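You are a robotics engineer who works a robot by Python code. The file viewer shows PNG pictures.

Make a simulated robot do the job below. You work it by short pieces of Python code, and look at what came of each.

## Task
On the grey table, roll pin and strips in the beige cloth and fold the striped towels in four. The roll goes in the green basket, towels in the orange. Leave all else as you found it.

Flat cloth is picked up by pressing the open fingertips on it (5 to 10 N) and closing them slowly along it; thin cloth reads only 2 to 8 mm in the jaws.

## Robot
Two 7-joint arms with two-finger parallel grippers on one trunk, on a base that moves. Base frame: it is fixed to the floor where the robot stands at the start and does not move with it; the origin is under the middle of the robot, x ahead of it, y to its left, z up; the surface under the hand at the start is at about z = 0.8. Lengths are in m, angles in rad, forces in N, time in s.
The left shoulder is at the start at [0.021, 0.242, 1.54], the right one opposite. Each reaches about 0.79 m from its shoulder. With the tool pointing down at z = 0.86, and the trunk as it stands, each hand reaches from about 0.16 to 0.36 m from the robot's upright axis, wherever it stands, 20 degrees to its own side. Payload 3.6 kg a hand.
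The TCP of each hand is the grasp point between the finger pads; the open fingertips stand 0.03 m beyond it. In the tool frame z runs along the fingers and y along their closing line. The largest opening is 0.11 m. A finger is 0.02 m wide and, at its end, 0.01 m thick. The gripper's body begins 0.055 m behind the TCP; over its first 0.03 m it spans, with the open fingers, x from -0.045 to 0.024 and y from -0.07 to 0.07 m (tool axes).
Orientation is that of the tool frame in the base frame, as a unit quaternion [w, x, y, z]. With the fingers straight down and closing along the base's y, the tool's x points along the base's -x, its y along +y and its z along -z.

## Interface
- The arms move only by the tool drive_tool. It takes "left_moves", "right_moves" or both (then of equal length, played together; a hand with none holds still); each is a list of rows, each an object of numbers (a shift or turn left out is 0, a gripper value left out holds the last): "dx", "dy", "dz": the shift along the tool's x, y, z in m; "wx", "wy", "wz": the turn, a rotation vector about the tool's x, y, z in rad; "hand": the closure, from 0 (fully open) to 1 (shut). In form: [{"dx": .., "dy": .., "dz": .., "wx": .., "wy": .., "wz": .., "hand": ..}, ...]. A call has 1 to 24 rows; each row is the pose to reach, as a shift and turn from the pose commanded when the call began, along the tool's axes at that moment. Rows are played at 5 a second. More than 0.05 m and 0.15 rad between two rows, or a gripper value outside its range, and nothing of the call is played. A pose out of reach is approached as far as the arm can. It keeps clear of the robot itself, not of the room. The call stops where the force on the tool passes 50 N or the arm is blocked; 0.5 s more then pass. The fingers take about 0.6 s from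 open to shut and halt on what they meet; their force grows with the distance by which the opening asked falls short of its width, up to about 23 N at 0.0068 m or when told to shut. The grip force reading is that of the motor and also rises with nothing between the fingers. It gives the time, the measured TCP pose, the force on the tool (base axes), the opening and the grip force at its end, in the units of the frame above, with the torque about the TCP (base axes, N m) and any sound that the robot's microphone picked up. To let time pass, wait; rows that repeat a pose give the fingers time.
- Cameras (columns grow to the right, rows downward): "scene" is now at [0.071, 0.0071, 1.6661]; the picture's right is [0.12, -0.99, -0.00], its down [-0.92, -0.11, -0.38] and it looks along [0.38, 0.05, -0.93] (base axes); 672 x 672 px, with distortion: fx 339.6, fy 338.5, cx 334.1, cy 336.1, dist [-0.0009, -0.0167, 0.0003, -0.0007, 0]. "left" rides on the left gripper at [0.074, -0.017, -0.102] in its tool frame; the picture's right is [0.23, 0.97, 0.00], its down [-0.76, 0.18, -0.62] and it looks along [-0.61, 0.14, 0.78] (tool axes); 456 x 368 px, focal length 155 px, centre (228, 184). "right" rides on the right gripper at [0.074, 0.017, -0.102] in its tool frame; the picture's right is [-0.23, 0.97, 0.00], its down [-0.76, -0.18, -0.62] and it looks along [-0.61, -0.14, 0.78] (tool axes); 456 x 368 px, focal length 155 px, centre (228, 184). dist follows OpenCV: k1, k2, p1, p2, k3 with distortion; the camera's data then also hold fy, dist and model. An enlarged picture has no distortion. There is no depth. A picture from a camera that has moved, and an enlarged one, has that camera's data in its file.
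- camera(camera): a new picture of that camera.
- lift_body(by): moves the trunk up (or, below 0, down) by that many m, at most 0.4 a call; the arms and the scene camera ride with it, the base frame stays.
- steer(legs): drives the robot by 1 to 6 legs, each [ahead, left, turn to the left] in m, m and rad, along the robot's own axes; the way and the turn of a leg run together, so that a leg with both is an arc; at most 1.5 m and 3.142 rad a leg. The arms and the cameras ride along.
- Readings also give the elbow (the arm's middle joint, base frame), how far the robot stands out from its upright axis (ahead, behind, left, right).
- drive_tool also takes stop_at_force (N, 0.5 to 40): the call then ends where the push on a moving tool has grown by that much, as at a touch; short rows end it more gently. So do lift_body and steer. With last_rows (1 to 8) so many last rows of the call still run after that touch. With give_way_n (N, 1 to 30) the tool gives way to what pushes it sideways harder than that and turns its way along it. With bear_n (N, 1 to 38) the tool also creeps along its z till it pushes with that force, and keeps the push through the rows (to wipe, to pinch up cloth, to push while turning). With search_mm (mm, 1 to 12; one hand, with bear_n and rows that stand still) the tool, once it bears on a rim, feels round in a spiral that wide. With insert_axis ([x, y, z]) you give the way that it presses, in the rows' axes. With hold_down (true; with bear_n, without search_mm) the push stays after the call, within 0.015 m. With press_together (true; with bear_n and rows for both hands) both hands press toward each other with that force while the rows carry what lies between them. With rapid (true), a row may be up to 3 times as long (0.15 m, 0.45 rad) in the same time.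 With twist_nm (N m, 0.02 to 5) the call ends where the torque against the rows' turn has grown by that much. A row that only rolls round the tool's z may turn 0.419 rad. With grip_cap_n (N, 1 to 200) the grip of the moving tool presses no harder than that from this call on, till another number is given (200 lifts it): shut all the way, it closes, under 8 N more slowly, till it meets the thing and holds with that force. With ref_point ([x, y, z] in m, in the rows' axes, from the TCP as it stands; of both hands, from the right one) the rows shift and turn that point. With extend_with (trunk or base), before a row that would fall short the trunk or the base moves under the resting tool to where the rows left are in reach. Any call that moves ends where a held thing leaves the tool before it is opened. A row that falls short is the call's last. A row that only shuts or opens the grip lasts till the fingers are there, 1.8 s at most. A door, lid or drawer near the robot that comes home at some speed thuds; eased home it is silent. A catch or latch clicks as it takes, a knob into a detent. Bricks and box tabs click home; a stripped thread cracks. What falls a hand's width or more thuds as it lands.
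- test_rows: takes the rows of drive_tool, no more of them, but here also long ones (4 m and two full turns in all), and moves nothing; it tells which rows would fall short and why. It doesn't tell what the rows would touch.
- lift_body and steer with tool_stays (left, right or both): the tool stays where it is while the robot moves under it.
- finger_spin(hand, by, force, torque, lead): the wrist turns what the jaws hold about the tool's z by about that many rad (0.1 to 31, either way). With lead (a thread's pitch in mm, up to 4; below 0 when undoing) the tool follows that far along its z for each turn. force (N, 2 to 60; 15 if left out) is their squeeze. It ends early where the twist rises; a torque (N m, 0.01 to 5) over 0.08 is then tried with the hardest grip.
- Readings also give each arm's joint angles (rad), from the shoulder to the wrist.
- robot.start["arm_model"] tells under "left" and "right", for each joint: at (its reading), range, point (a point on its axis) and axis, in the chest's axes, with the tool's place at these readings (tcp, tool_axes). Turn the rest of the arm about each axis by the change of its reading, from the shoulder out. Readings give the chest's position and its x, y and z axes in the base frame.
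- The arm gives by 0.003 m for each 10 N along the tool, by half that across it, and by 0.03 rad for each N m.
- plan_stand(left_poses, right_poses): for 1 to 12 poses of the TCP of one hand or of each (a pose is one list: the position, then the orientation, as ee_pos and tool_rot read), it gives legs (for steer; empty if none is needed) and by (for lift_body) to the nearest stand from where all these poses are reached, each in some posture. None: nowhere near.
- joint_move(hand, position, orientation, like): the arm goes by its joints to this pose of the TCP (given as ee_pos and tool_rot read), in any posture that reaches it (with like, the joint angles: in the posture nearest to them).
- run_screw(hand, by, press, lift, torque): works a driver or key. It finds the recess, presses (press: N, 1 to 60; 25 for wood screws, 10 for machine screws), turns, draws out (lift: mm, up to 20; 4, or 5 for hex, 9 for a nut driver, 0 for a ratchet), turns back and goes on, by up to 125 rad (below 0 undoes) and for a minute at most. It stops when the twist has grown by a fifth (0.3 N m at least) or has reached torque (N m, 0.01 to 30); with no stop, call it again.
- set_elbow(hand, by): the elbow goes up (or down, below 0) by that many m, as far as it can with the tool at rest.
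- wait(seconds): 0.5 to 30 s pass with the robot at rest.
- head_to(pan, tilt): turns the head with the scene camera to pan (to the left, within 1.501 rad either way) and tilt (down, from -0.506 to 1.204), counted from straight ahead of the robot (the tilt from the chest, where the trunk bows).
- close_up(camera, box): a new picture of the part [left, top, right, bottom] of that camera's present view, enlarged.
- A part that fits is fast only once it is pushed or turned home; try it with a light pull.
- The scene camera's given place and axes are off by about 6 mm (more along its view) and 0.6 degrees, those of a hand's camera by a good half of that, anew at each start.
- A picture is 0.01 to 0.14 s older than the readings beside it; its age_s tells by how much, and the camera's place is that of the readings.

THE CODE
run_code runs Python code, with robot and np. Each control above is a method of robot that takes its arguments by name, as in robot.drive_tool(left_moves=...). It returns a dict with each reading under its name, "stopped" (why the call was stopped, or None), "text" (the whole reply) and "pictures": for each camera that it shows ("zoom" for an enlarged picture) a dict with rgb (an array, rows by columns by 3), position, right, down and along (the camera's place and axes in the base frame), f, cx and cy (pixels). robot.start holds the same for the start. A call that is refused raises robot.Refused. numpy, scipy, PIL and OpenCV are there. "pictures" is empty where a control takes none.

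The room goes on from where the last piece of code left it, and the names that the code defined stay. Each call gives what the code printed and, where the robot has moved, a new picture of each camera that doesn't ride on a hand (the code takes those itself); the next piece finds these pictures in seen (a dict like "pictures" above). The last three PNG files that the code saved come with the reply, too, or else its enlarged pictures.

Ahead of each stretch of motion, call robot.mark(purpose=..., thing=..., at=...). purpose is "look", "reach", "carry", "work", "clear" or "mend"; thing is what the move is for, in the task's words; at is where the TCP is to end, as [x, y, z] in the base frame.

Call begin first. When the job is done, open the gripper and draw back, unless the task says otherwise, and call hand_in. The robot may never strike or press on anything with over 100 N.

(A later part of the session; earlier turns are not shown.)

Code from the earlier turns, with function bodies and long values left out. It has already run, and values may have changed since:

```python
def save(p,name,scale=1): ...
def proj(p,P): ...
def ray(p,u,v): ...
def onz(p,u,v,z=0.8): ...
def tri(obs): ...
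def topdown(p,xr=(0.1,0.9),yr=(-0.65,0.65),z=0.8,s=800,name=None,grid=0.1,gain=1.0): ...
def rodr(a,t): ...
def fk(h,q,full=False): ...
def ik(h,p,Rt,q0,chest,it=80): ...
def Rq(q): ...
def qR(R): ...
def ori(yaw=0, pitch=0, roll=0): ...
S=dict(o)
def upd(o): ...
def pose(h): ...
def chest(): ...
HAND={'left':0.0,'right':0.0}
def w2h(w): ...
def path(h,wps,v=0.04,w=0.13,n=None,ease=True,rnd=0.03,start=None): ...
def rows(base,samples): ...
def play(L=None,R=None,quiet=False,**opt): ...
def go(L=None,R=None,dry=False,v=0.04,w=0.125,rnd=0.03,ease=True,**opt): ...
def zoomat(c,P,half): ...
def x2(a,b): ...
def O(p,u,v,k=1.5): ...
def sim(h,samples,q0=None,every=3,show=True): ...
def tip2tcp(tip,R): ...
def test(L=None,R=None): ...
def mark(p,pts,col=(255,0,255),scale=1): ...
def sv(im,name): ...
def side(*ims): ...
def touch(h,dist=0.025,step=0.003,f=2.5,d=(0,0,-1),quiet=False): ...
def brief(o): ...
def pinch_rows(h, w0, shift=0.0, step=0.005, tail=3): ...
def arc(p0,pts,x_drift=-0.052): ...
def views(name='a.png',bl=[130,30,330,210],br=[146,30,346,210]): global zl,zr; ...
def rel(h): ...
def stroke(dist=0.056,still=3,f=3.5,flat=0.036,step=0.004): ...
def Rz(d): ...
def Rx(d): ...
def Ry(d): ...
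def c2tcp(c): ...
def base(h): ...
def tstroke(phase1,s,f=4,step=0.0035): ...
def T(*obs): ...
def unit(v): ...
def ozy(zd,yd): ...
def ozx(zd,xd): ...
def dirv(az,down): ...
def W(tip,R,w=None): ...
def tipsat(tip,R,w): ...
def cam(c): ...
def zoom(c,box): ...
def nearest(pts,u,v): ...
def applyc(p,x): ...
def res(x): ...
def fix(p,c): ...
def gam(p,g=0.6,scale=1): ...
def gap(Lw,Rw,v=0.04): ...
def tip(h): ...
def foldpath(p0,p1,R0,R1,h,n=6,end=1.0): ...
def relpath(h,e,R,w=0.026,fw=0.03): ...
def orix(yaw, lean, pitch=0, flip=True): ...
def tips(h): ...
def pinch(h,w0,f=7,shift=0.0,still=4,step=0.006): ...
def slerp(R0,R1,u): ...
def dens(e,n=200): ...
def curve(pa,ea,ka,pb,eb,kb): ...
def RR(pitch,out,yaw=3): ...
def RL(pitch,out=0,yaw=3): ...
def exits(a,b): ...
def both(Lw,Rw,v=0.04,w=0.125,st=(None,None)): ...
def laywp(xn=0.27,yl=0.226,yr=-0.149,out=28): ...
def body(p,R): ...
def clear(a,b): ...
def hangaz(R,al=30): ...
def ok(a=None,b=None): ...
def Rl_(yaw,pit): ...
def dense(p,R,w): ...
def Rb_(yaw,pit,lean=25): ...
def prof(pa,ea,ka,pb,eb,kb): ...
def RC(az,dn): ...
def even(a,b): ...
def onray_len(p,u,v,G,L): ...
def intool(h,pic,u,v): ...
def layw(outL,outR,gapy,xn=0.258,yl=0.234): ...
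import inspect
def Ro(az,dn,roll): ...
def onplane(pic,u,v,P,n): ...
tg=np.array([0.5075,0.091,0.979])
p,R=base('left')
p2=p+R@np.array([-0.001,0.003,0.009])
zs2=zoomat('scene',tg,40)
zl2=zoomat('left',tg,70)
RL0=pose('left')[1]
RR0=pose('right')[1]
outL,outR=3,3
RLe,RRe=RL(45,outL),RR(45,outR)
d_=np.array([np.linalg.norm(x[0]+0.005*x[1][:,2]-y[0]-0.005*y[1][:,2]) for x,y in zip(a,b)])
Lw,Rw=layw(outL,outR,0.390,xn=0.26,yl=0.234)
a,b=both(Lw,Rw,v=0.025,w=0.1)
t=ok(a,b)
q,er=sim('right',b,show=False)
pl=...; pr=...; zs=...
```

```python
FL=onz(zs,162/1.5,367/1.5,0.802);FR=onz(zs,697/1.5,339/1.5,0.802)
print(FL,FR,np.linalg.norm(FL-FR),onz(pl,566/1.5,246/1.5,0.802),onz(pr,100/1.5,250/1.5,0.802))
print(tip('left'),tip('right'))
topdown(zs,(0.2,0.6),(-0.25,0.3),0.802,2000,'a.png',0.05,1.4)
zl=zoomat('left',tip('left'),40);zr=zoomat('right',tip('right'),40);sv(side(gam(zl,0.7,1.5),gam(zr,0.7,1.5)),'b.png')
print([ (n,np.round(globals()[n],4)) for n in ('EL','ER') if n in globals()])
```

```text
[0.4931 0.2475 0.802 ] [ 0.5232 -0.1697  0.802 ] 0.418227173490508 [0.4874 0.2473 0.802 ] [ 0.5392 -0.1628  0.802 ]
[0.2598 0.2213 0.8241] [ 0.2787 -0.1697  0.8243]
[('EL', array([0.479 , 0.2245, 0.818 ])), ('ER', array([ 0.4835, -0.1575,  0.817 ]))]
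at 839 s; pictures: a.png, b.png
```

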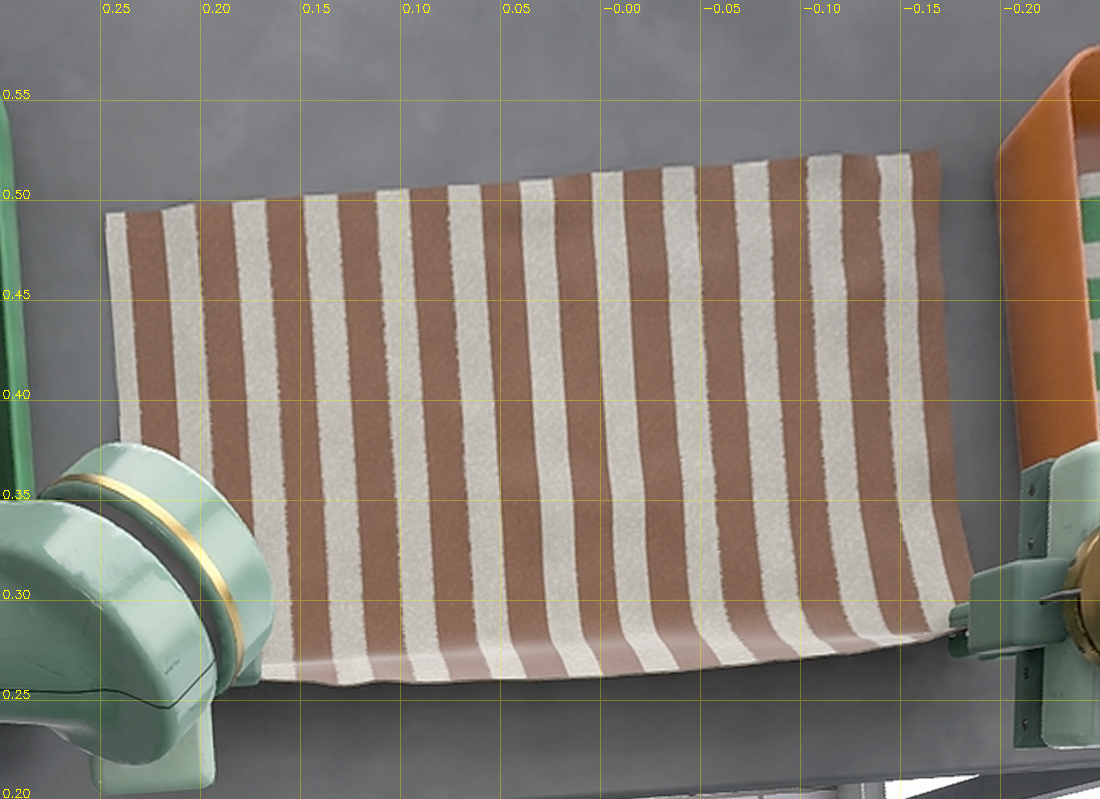

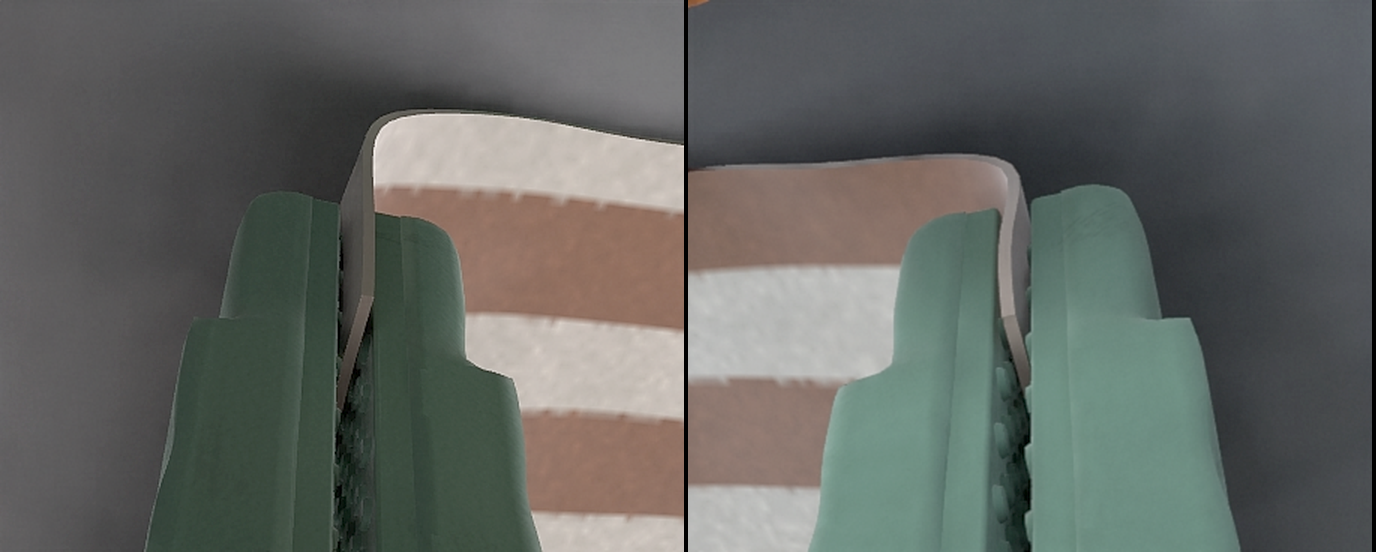

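```python
EL=np.array([0.4685,0.2335,0.8178]);ER=np.array([0.4935,-0.158,0.8175])
Lw=foldpath(tip('left'),EL,RL(10,outL),RL(-11,outL,4),0.085);Rw=foldpath(tip('right'),ER,RR(10,outR),RR(-11,outR,4),0.085)
a,b=both(Lw,Rw,v=0.022,w=0.1)
t=ok(a,b);print(len(a),t)
q,er=sim('right',b,show=False);print(er[:,1].min())
if 'every row' in t:
    robot.mark(purpose="mend",thing="brown striped towel",at=[float(x) for x in b[-1][0]])
    o=play(a,b)
    zs=zoom('scene',[230,250,590,560]);sv(gam(zs,0.7,1.5),'a.png')
    zl=zoomat('left',tip('left'),70);zr=zoomat('right',tip('right'),70);sv(side(gam(zl,0.7,1.5),gam(zr,0.7,1.5)),'b.png')
```

```text
15 every row is in reach
-0.3814281516080328
t=842.4 stop=None
 l p=[0.4742, 0.2312, 0.8474] F=[0.4, -0.7, 0.5] w=0.0019 gf=15.2 q=[1.03, 0.02, -1.17, 0.87, 1.6, -1.96, -0.16] el=[0.28, 0.39, 1.09]
 r p=[0.5003, -0.1573, 0.8465] F=[-0.2, 0.1, -0.5] w=0.0019 gf=22.7 q=[0.98, 0.67, -1.14, 1.13, 1.72, -1.86, -0.59] el=[0.28, -0.25, 1.11]
 !! stops so far: 1
at 843 s; pictures: scene, a.png, b.png
```

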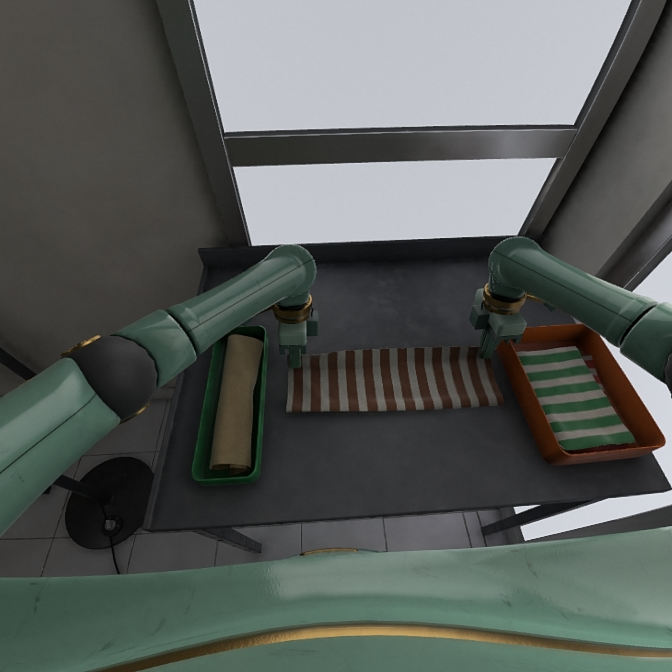

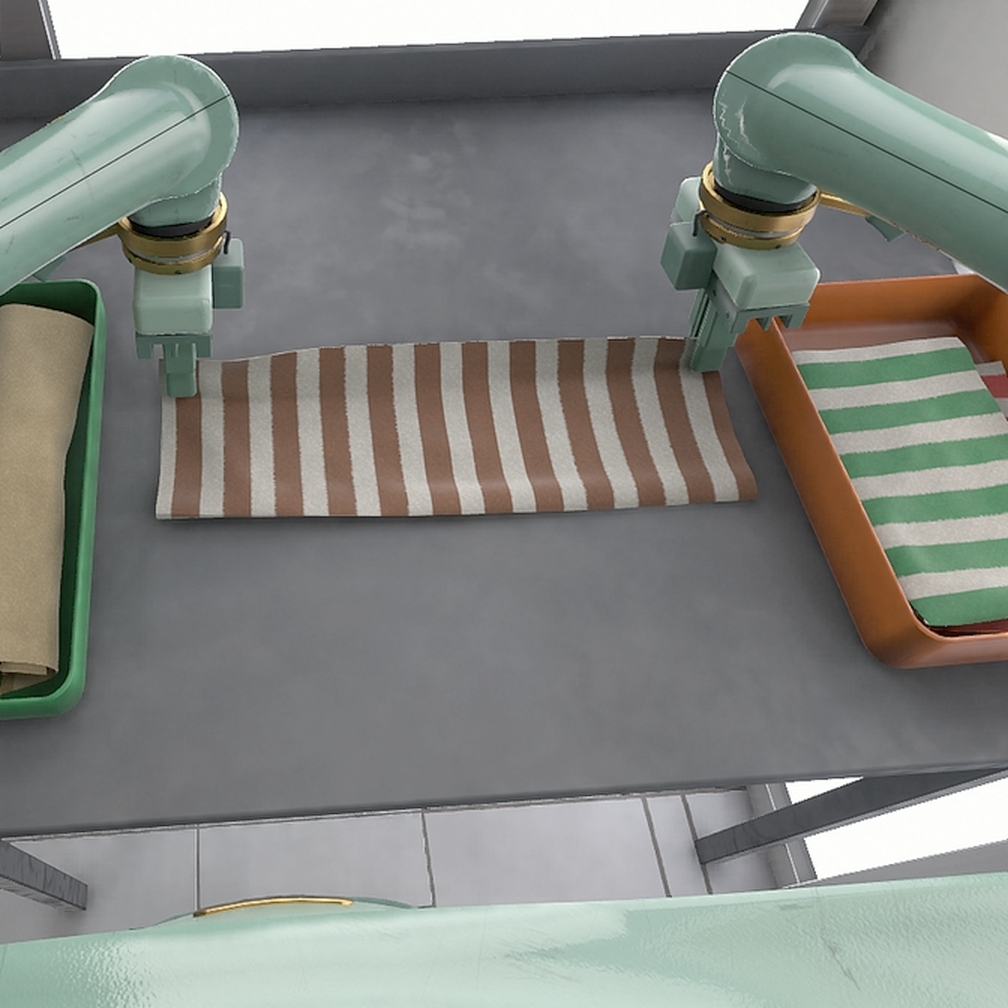

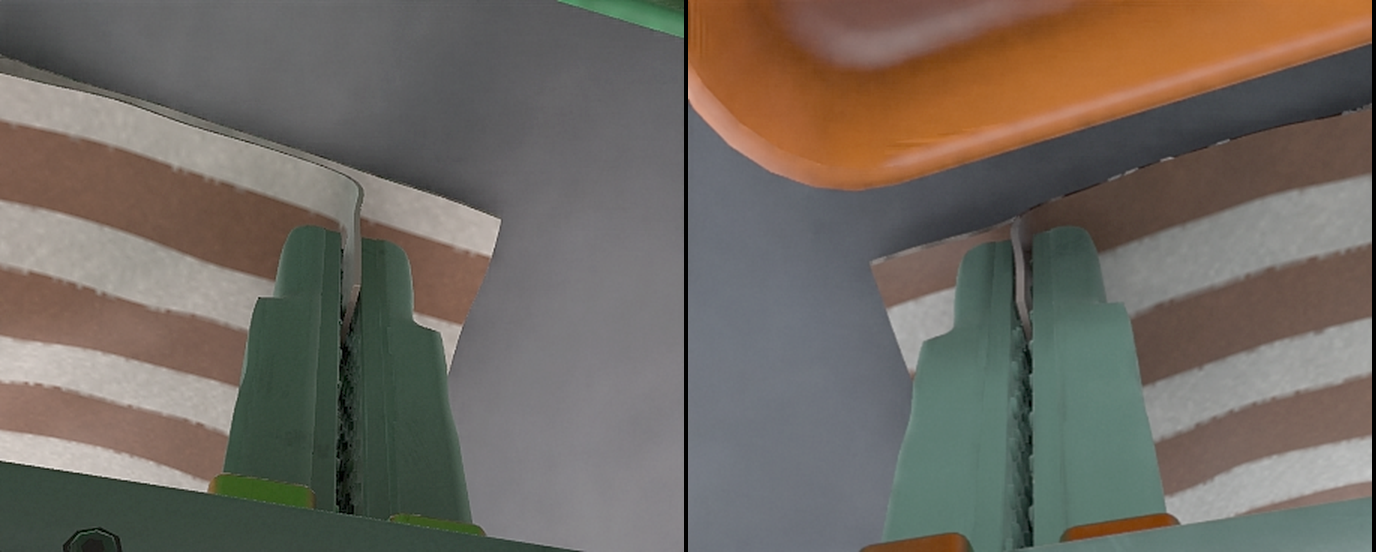

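```python
cl=onz(zl,500/1.5,218/1.5,0.802);cr=onz(zr,183/1.5,262/1.5,0.802)
print(np.round(cl-tip('left'),4),np.round(cr-tip('right'),4))
print(np.round(intool('left',zl,356/1.5,287/1.5),4),np.round(intool('right',zr,(1018-688)/1.5,305/1.5),4))
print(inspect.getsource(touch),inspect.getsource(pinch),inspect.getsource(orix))
```

```text
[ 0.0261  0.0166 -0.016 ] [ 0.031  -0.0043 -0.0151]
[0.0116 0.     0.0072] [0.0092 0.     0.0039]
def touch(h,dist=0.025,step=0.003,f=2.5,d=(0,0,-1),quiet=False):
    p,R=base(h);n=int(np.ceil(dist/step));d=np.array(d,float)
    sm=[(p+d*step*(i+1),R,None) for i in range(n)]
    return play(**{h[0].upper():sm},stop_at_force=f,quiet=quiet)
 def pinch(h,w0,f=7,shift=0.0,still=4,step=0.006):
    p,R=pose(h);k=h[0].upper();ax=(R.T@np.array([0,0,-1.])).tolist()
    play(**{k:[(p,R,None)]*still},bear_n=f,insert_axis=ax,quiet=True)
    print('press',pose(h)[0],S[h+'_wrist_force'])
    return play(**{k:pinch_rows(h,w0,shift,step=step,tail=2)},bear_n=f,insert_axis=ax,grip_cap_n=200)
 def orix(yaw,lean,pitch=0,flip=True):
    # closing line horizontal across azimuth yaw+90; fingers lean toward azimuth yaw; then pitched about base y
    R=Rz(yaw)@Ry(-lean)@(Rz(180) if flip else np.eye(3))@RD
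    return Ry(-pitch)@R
at 843 s; pictures: none, as the robot has not moved
```

```python
tl,tr=tip('left'),tip('right');Rl,Rr=base('left')[1],base('right')[1];u_=np.array([0.998,0.07,0])
Lw=[W(tl,Rl,0.026),W(tl+0.021*u_+[0,0,0.002],Rl),W(tl+0.028*u_+[0,0,0.04],RL(-5,outL,4))]
Rw=[W(tr,Rr,0.026),W(tr+0.021*u_+[0,0,0.002],Rr),W(tr+0.028*u_+[0,0,0.04],RR(-5,outR,4))]
a1=[(*base('left'),w2h(0.026))]*2+path('left',Lw[1:],0.012,0.1,n=6,rnd=0.006,start=(*base('left'),w2h(0.026)))
b1=[(*base('right'),w2h(0.026))]*2+path('right',Rw[1:],0.012,0.1,n=6,rnd=0.006,start=(*base('right'),w2h(0.026)))
a2,b2=both([W([0.48,0.25,0.92],RL(8,0,5)),W([0.44,0.29,1.0],RL(25,0,5))],[W([0.50,-0.10,0.905],slerp(RR(-5,outR,4),orix(4,30),0.35),0.04),W([0.453,0.04,0.885],orix(4,30),0.07)],v=0.035,w=0.12,st=(a1[-1],b1[-1]))
a,b=a1+a2,b1+b2
t=ok(a,b);print(len(a),t,clear(a,b).min());q,er=sim('right',b,every=6)
if 'every row' in t:
    robot.mark(purpose="mend",thing="brown striped towel",at=[float(x) for x in b[-1][0]])
    o=play(a,b)
    zs=zoom('scene',[260,280,530,460]);topdown(zs,(0.3,0.58),(-0.22,0.29),0.804,2200,'a.png',0.05,1.4)
    pr=cam('right');pl=cam('left');sv(side(gam(pl,0.7,1.5),gam(pr,0.7,1.5)),'b.png')
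```

```text
24 every row is in reach 0.127
r 0 [ 0.5   -0.157  0.846] el [ 0.28 -0.25  1.11] q [ 0.98  0.67 -1.14  1.13  1.72 -1.86 -0.59] err 0.0000
r 6 [ 0.524 -0.156  0.88 ] el [ 0.28 -0.25  1.13] q [ 1.03  0.69 -1.11  1.18  1.71 -1.86 -0.57] err 0.0000
r 12 [ 0.5   -0.103  0.928] el [ 0.27 -0.27  1.14] q [ 1.03  0.78 -1.16  1.64  1.58 -1.92 -0.65] err 0.0000
r 18 [ 0.463 -0.019  0.921] el [ 0.26 -0.26  1.11] q [ 0.95  0.73 -1.26  1.94  1.22 -1.84 -0.98] err 0.0000
r 23 [0.438 0.039 0.911] el [ 0.26 -0.25  1.1 ] q [ 0.92  0.67 -1.38  2.03  0.96 -1.72 -1.28] err 0.0001
t=848.2 stop=None
 l p=[0.4275, 0.2907, 1.0271] F=[0.6, -0.1, 0.5] w=0.0259 gf=0.0 q=[1.1, 0.55, -1.19, 2.1, 1.52, -2.2, 0.52] el=[0.26, 0.55, 1.13]
 r p=[0.4372, 0.0392, 0.9121] F=[-0.6, -0.6, 0.5] w=0.0691 gf=0.1 q=[0.95, 0.67, -1.41, 2.03, 0.96, -1.71, -1.26] el=[0.27, -0.25, 1.1]
 !! stops so far: 1
at 848 s; pictures: scene, a.png, b.png
```

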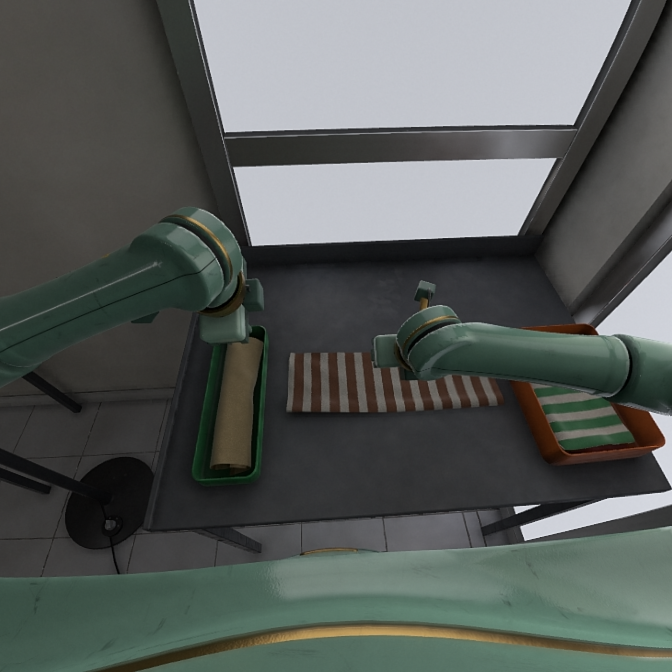

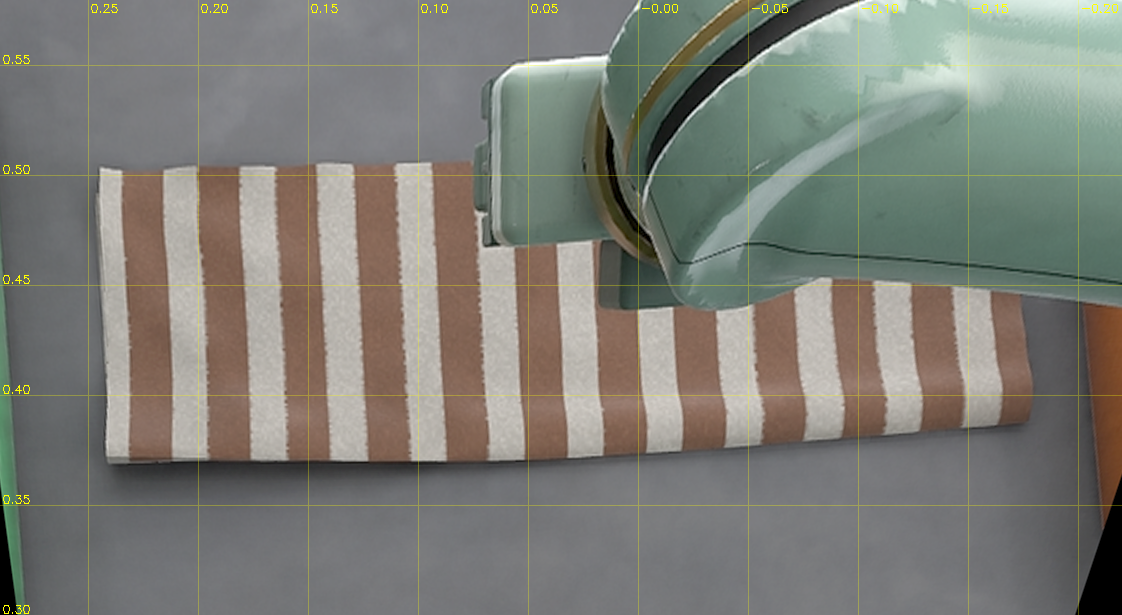

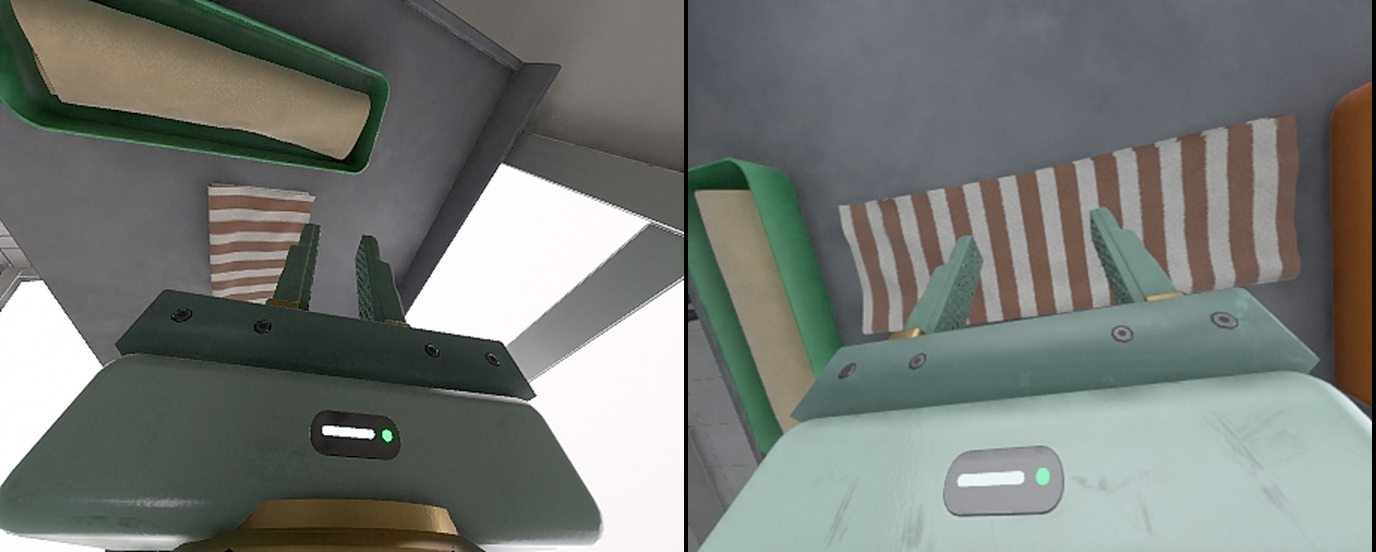

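```python
zr=zoom('right',[90,50,420,260]);topdown(zr,(0.36,0.58),(-0.22,0.29),0.805,2200,'a.png',0.05,1.3)
zr2=zoomat('right',np.array([0.48,0.037,0.805]),60);topdown(zr2,(0.42,0.54),(-0.03,0.10),0.805,6000,'b.png',0.01,1.3)
zb=zoom('scene',[485,310,672,480]);sv(gam(zb,0.7,1.3),'c.png')
```

```text
at 848 s; pictures: a.png, b.png, c.png
```

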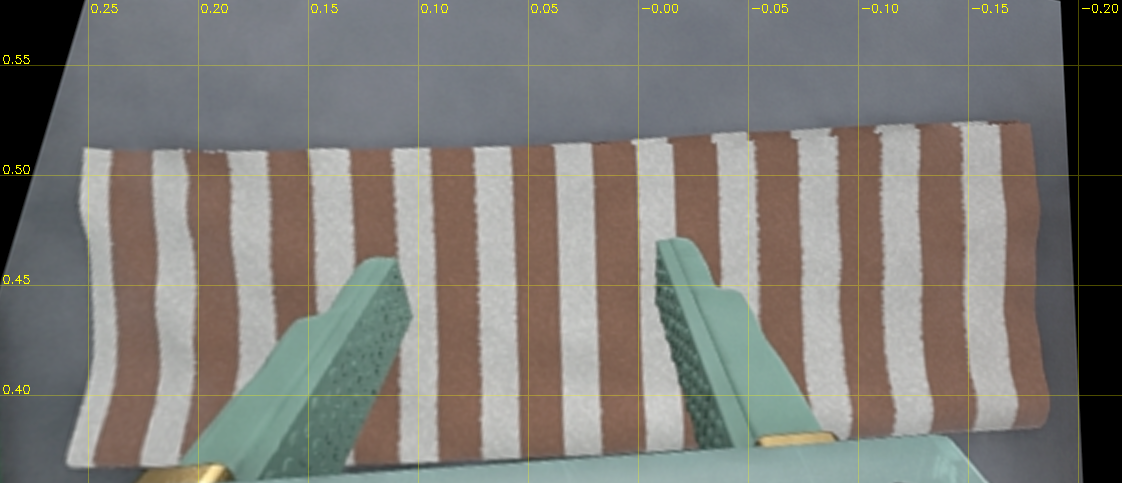

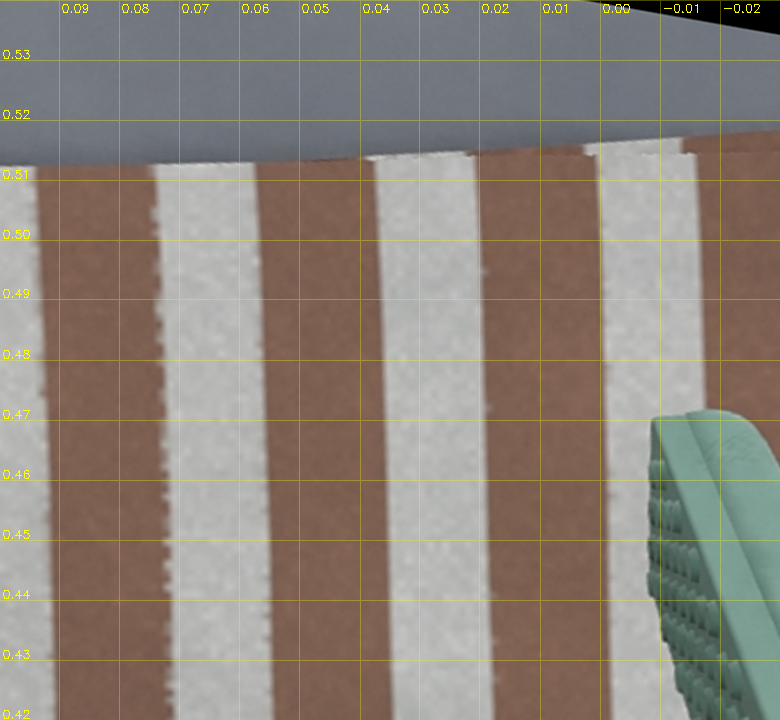

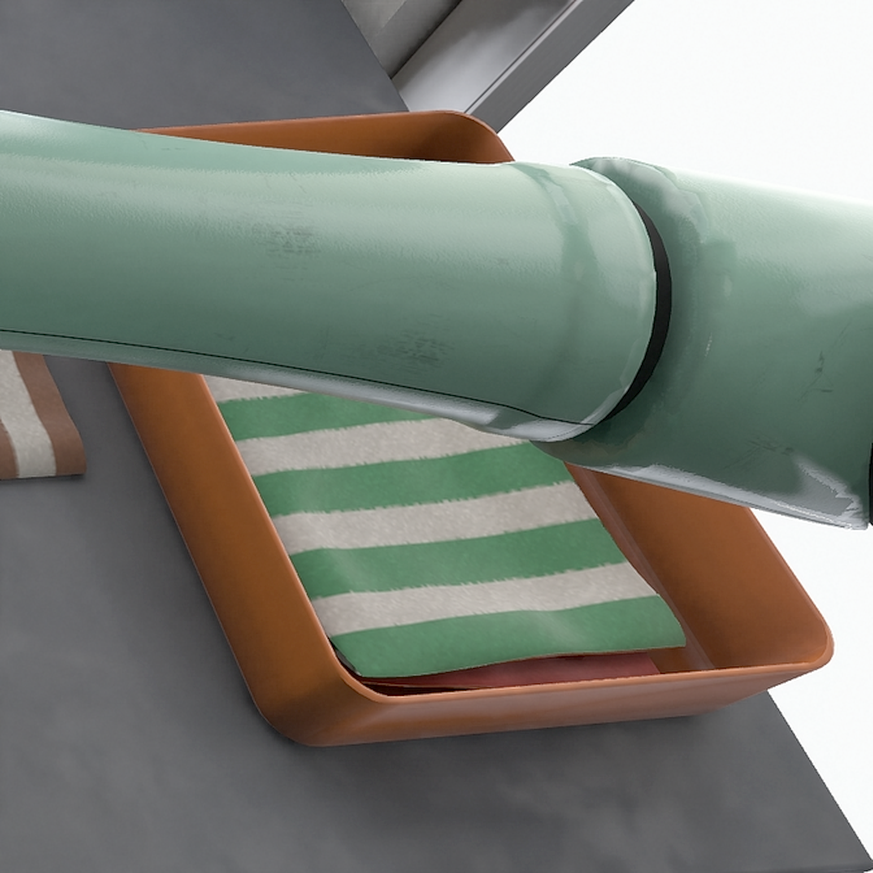

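```python
Rp=orix(2,30);tgt=np.array([0.470,0.0405,0.824])
b=path('right',[W(tgt,Rp,0.07)],0.016,0.1)
t=ok(None,b);print(t)
robot.mark(purpose="mend",thing="brown striped towel",at=[float(x) for x in tip2tcp(tgt-[0,0,0.016],Rp)])
o=play(None,b,quiet=True);o=touch('right');print(tip('right'))
o=pinch('right',0.07,f=8,still=2,step=0.007);print(tip('right'))
zr=zoomat('right',tip('right'),110);sv(gam(zr,0.7,2),'a.png')
zs=zoom('scene',[260,280,530,460]);sv(gam(zs,0.7,1.4),'b.png')
```

```text
every row is in reach
t=851.7 stop=stopped in row 8 (right hand): the force on the tool changed by as much as was asked; the commanded pose now lies on the row's line, as far along as the tool got
 l p=[0.4273, 0.2908, 1.0268] F=[0.5, -0.5, 0.8] w=0.0259 gf=0.2 q=[1.1, 0.55, -1.19, 2.1, 1.53, -2.2, 0.52] el=[0.26, 0.55, 1.13]
 r p=[0.4552, 0.0404, 0.8338] F=[-0.9, -0.7, 1.5] w=0.0691 gf=0.0 q=[0.86, 0.59, -1.46, 1.77, 0.76, -1.47, -1.33] el=[0.26, -0.22, 1.07]
 !! stops so far: 1
 !! stopped in row 8 (right hand): the force on the tool changed by as much as was asked; the commanded pose now lies on the row's line, as far along as the tool got
[0.4702 0.0409 0.8078]
press [0.4555 0.0405 0.8335] [-1.6, -1.2, 5.7]
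t=861.5 stop=None
 l p=[0.4271, 0.2907, 1.027] F=[0.5, -0.4, 0.8] w=0.0259 gf=0.0 q=[1.1, 0.55, -1.19, 2.1, 1.53, -2.2, 0.52] el=[0.26, 0.55, 1.13]
 r p=[0.4555, 0.0404, 0.8334] F=[-0.9, -2.3, 8.3] w=0.0076 gf=5.8 q=[0.86, 0.59, -1.46, 1.77, 0.74, -1.47, -1.32] el=[0.26, -0.22, 1.07]
 !! stops so far: 1
[0.4707 0.0409 0.8075]
at 862 s; pictures: scene, a.png, b.png
```

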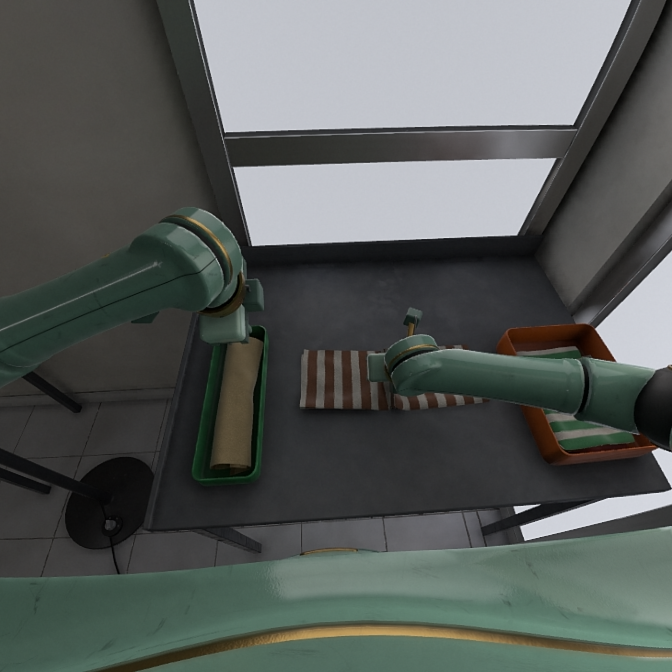

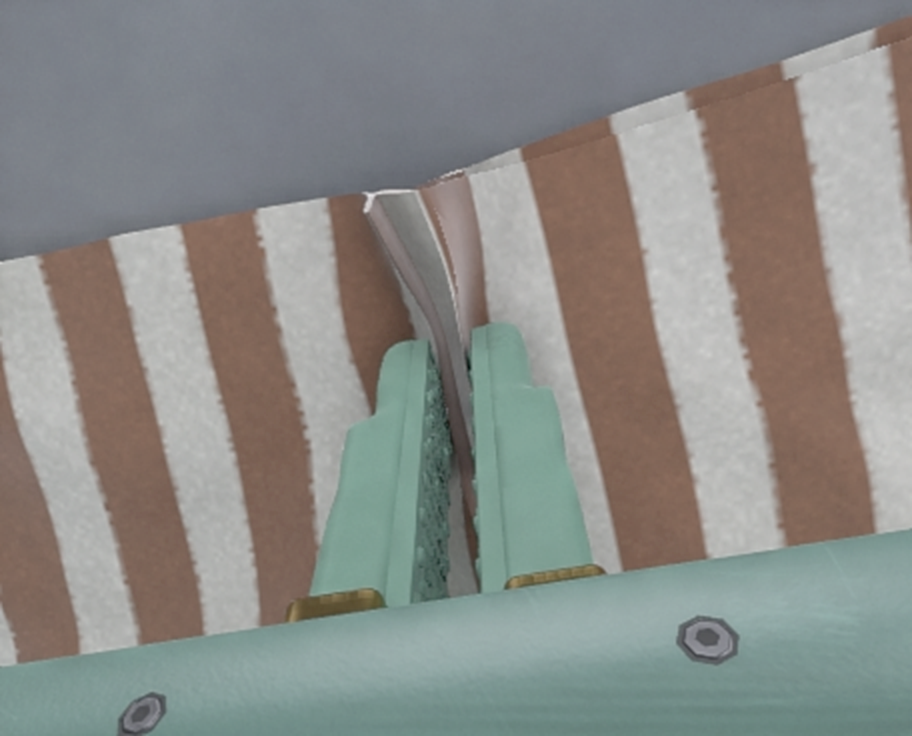

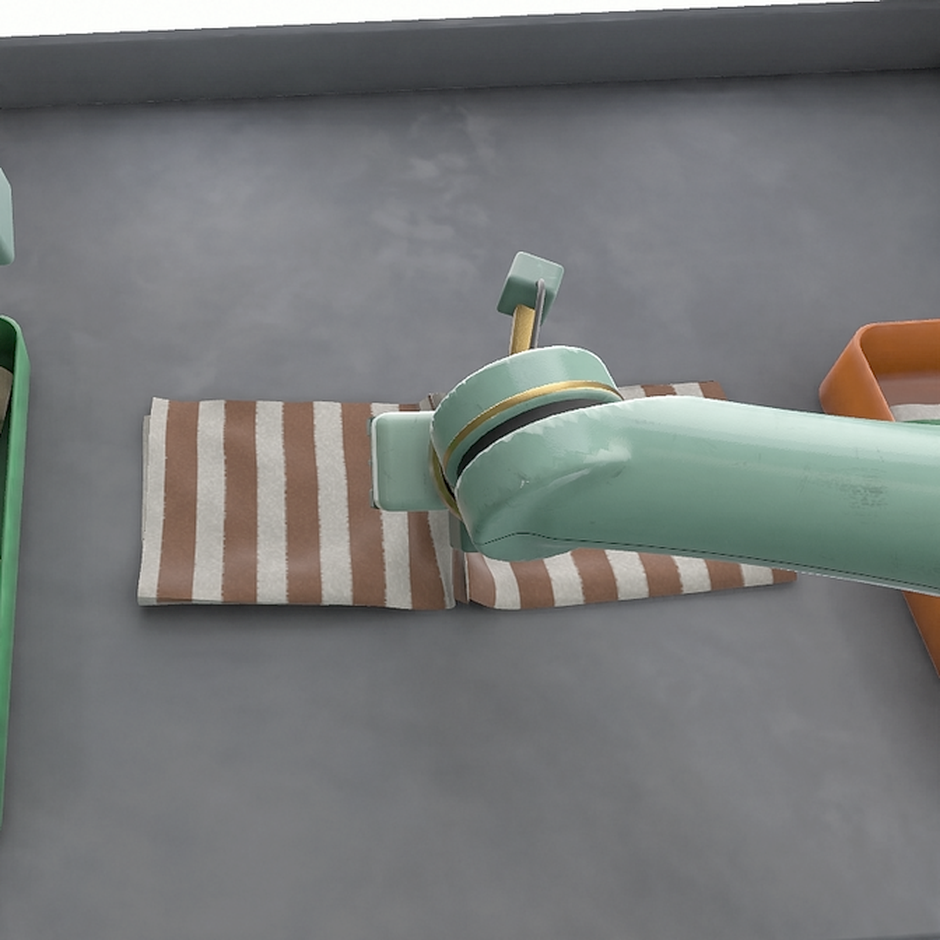

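```python
upd(robot.wait(seconds=0.5));print(HAND,S['right_finger_force'],S['right_grip_width'])
p,R=pose('right');Rk=orix(-86,30,34)
Rw=[W([0.485,0.037,0.98],R),W([0.50,0.022,1.06],slerp(R,Rk,0.2)),W([0.545,-0.15,1.075],slerp(R,Rk,0.62)),W([0.583,-0.293,1.065],Rk)]
b=path('right',Rw,0.03,0.1,start=(p,R,1.0))
if S['right_finger_force']<15: b=[(p+[0,0,0.001],R,1.0)]+b
t=ok(None,b);print(len(b),t,b[3][2]);q,er=sim('right',b,every=6);print(er[:,1].min())
```

```text
{'left': 0.7636363636363637, 'right': 1.0} 5.1 0.0076
27 every row is in reach 1.0
r 0 [0.456 0.04  0.834] el [ 0.26 -0.22  1.07] q [ 0.86  0.59 -1.46  1.77  0.75 -1.47 -1.32] err 0.0000
r 6 [0.467 0.037 0.975] el [ 0.29 -0.24  1.13] q [ 1.07  0.67 -1.32  2.04  1.17 -1.85 -1.23] err 0.0000
r 12 [ 0.491 -0.009  1.087] el [ 0.3  -0.26  1.18] q [ 1.26  0.74 -1.22  2.14  1.46 -2.17 -0.69] err 0.0000
r 18 [ 0.528 -0.145  1.096] el [ 0.25 -0.32  1.19] q [ 1.19  0.99 -1.12  2.06  1.3  -2.04 -0.47] err 0.0000
r 24 [ 0.562 -0.259  1.087] el [ 0.23 -0.34  1.2 ] q [ 1.14  1.07 -1.06  1.81  1.17 -1.9  -0.27] err 0.0000
r 26 [ 0.568 -0.278  1.086] el [ 0.23 -0.34  1.2 ] q [ 1.14  1.07 -1.05  1.75  1.16 -1.88 -0.24] err 0.0001
-0.3387833513403458
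at 862 s; pictures: scene
```

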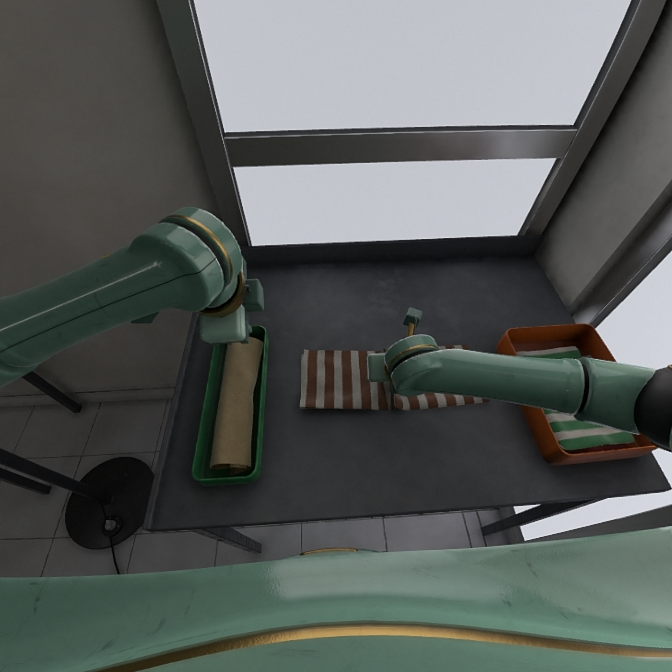

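```python
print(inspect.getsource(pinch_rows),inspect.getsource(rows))
robot.mark(purpose="mend",thing="brown striped towel",at=[float(x) for x in pose('right')[0]])
o=robot.drive_tool(right_moves=[{'hand':1.0}],grip_cap_n=200);upd(o);brief(o)
```

```text
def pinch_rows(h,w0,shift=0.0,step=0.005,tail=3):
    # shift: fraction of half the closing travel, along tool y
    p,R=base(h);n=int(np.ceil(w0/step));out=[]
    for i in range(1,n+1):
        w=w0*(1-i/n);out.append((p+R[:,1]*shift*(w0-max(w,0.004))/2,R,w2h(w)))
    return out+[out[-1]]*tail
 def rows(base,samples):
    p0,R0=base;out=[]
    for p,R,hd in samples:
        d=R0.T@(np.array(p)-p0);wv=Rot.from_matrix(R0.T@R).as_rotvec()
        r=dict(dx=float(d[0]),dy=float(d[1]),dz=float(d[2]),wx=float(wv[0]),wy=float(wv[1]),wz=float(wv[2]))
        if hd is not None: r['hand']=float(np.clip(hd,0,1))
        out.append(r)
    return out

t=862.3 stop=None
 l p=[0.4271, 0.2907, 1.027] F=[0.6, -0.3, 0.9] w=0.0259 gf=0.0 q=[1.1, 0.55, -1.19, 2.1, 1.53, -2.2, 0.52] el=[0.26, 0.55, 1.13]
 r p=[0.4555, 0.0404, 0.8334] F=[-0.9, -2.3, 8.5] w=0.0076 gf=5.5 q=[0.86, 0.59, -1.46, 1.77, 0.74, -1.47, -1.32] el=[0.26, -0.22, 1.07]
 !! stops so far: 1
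at 862 s; pictures: scene
```

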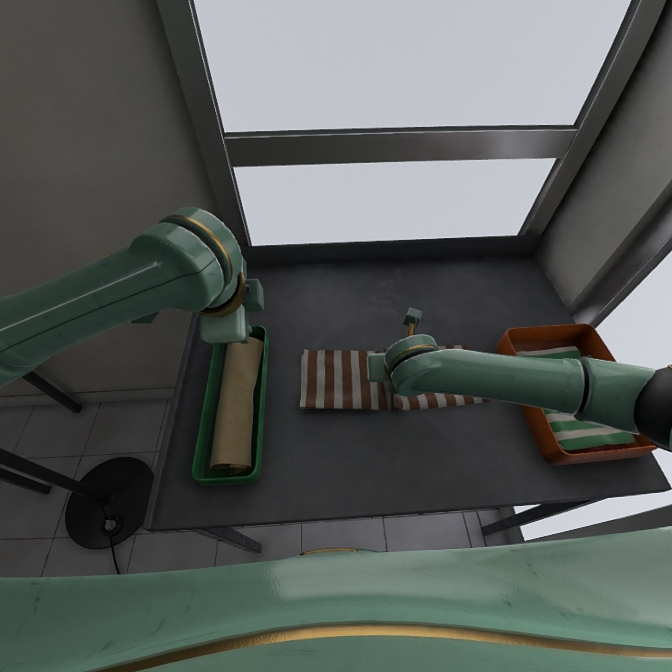

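```python
p,R=pose('right')
b=path('right',[W([0.485,0.037,0.98],R),W([0.50,0.022,1.06],slerp(R,Rk,0.2))],0.026,0.1,start=(p,R,1.0))
t=ok(None,b);print(len(b),t)
robot.mark(purpose="mend",thing="brown striped towel",at=[float(x) for x in b[-1][0]])
o=play(None,b)
pl=zoomat('left',np.array([0.49,0.03,0.94]),130);pr=cam('right');sv(side(gam(pl,0.7,1.5),gam(pr,0.7,1.5)),'b.png')
zs=zoom('scene',[300,200,530,420]);sv(gam(zs,0.7,1.4),'a.png')
```

```text
12 every row is in reach
t=865.1 stop=None
 l p=[0.4276, 0.2908, 1.0268] F=[0.7, -0.3, 0.5] w=0.0259 gf=0.0 q=[1.1, 0.55, -1.19, 2.1, 1.53, -2.2, 0.52] el=[0.26, 0.55, 1.13]
 r p=[0.4846, 0.0238, 1.0813] F=[-0.9, -0.8, 0.2] w=0.0070 gf=4.2 q=[1.29, 0.66, -1.26, 2.12, 1.49, -2.16, -0.77] el=[0.31, -0.24, 1.18]
 !! stops so far: 1
at 866 s; pictures: scene, b.png, a.png
```

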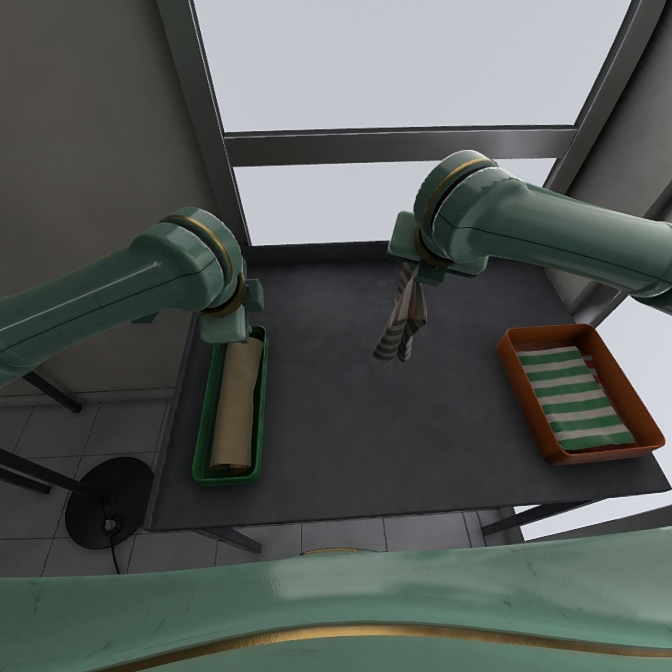

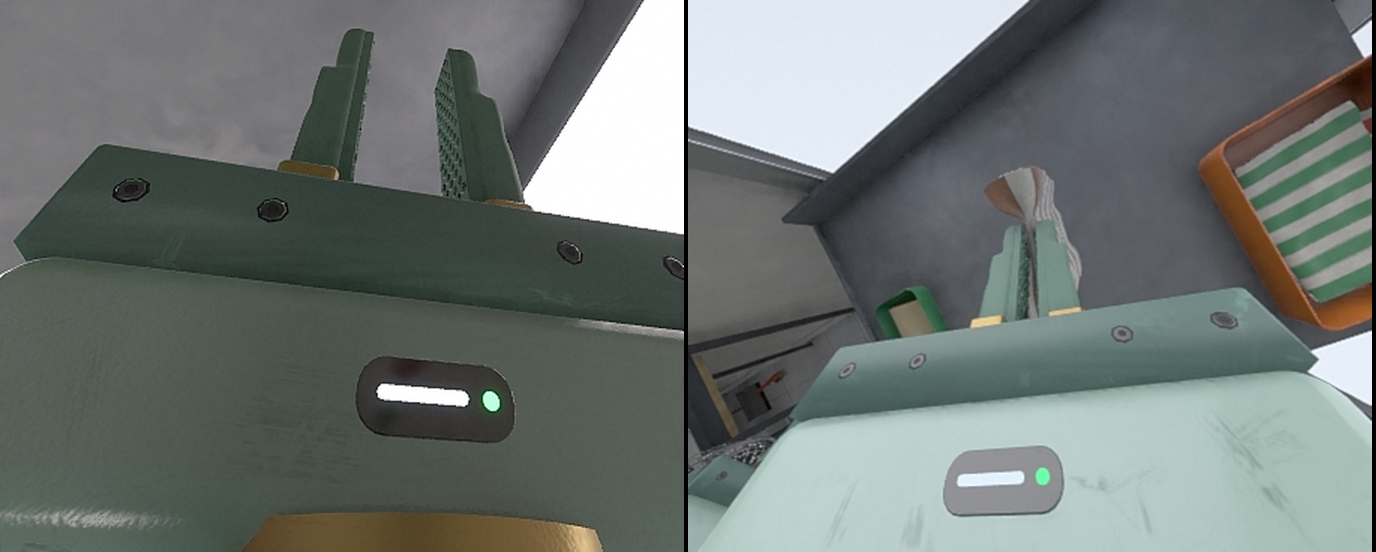

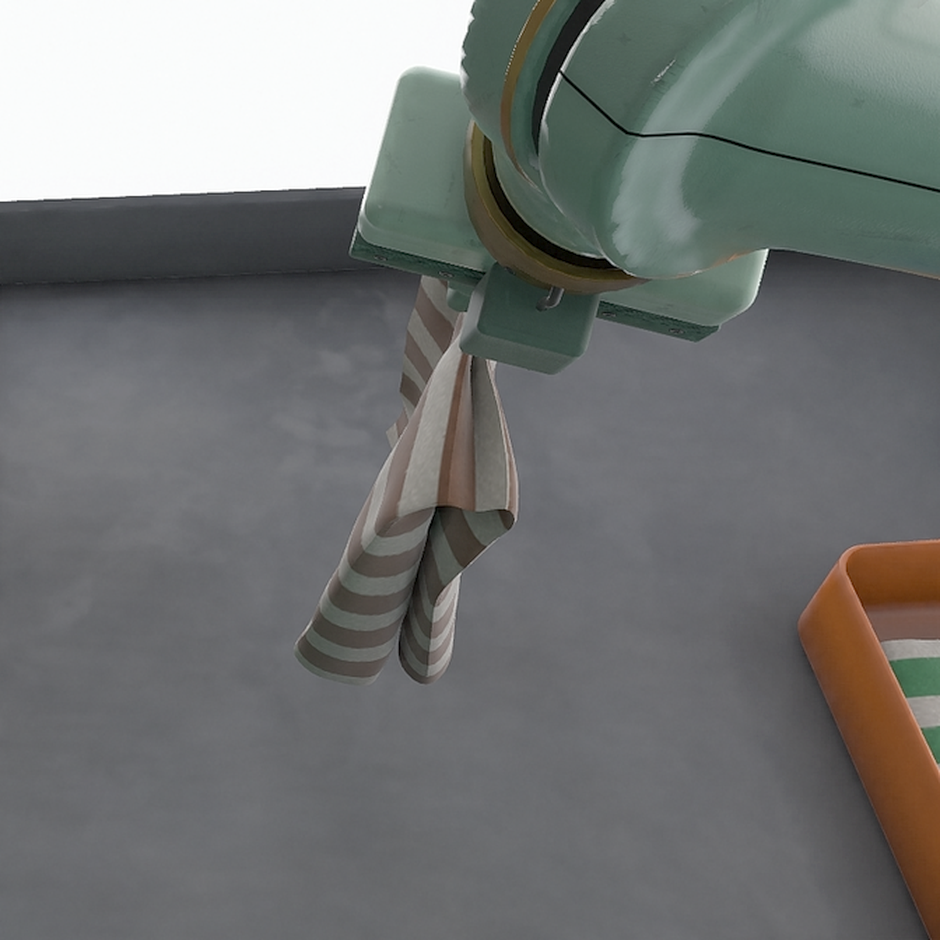

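```python
b=path('right',[W([0.545,-0.15,1.075],slerp(R,Rk,0.62)),W([0.583,-0.293,1.063],Rk)],0.028,0.09)
t=ok(None,b);print(len(b),t)
robot.mark(purpose="mend",thing="brown striped towel",at=[float(x) for x in b[-1][0]])
o=play(None,b);upd(robot.wait(seconds=1))
pr=cam('right');sv(gam(pr,0.7,2),'b.png')
zs=zoom('scene',[450,190,672,440]);sv(gam(zs,0.7,1.5),'a.png')
```

```text
17 every row is in reach
t=870.8 stop=None
 l p=[0.4276, 0.2907, 1.0267] F=[0.7, -0.2, 0.5] w=0.0259 gf=0.2 q=[1.1, 0.55, -1.19, 2.1, 1.53, -2.2, 0.52] el=[0.26, 0.55, 1.13]
 r p=[0.5675, -0.2786, 1.083] F=[-0.6, -0.8, 0.4] w=0.0065 gf=3.2 q=[1.15, 1.08, -1.07, 1.75, 1.16, -1.87, -0.24] el=[0.23, -0.34, 1.2]
 !! stops so far: 1
at 872 s; pictures: scene, b.png, a.png
```

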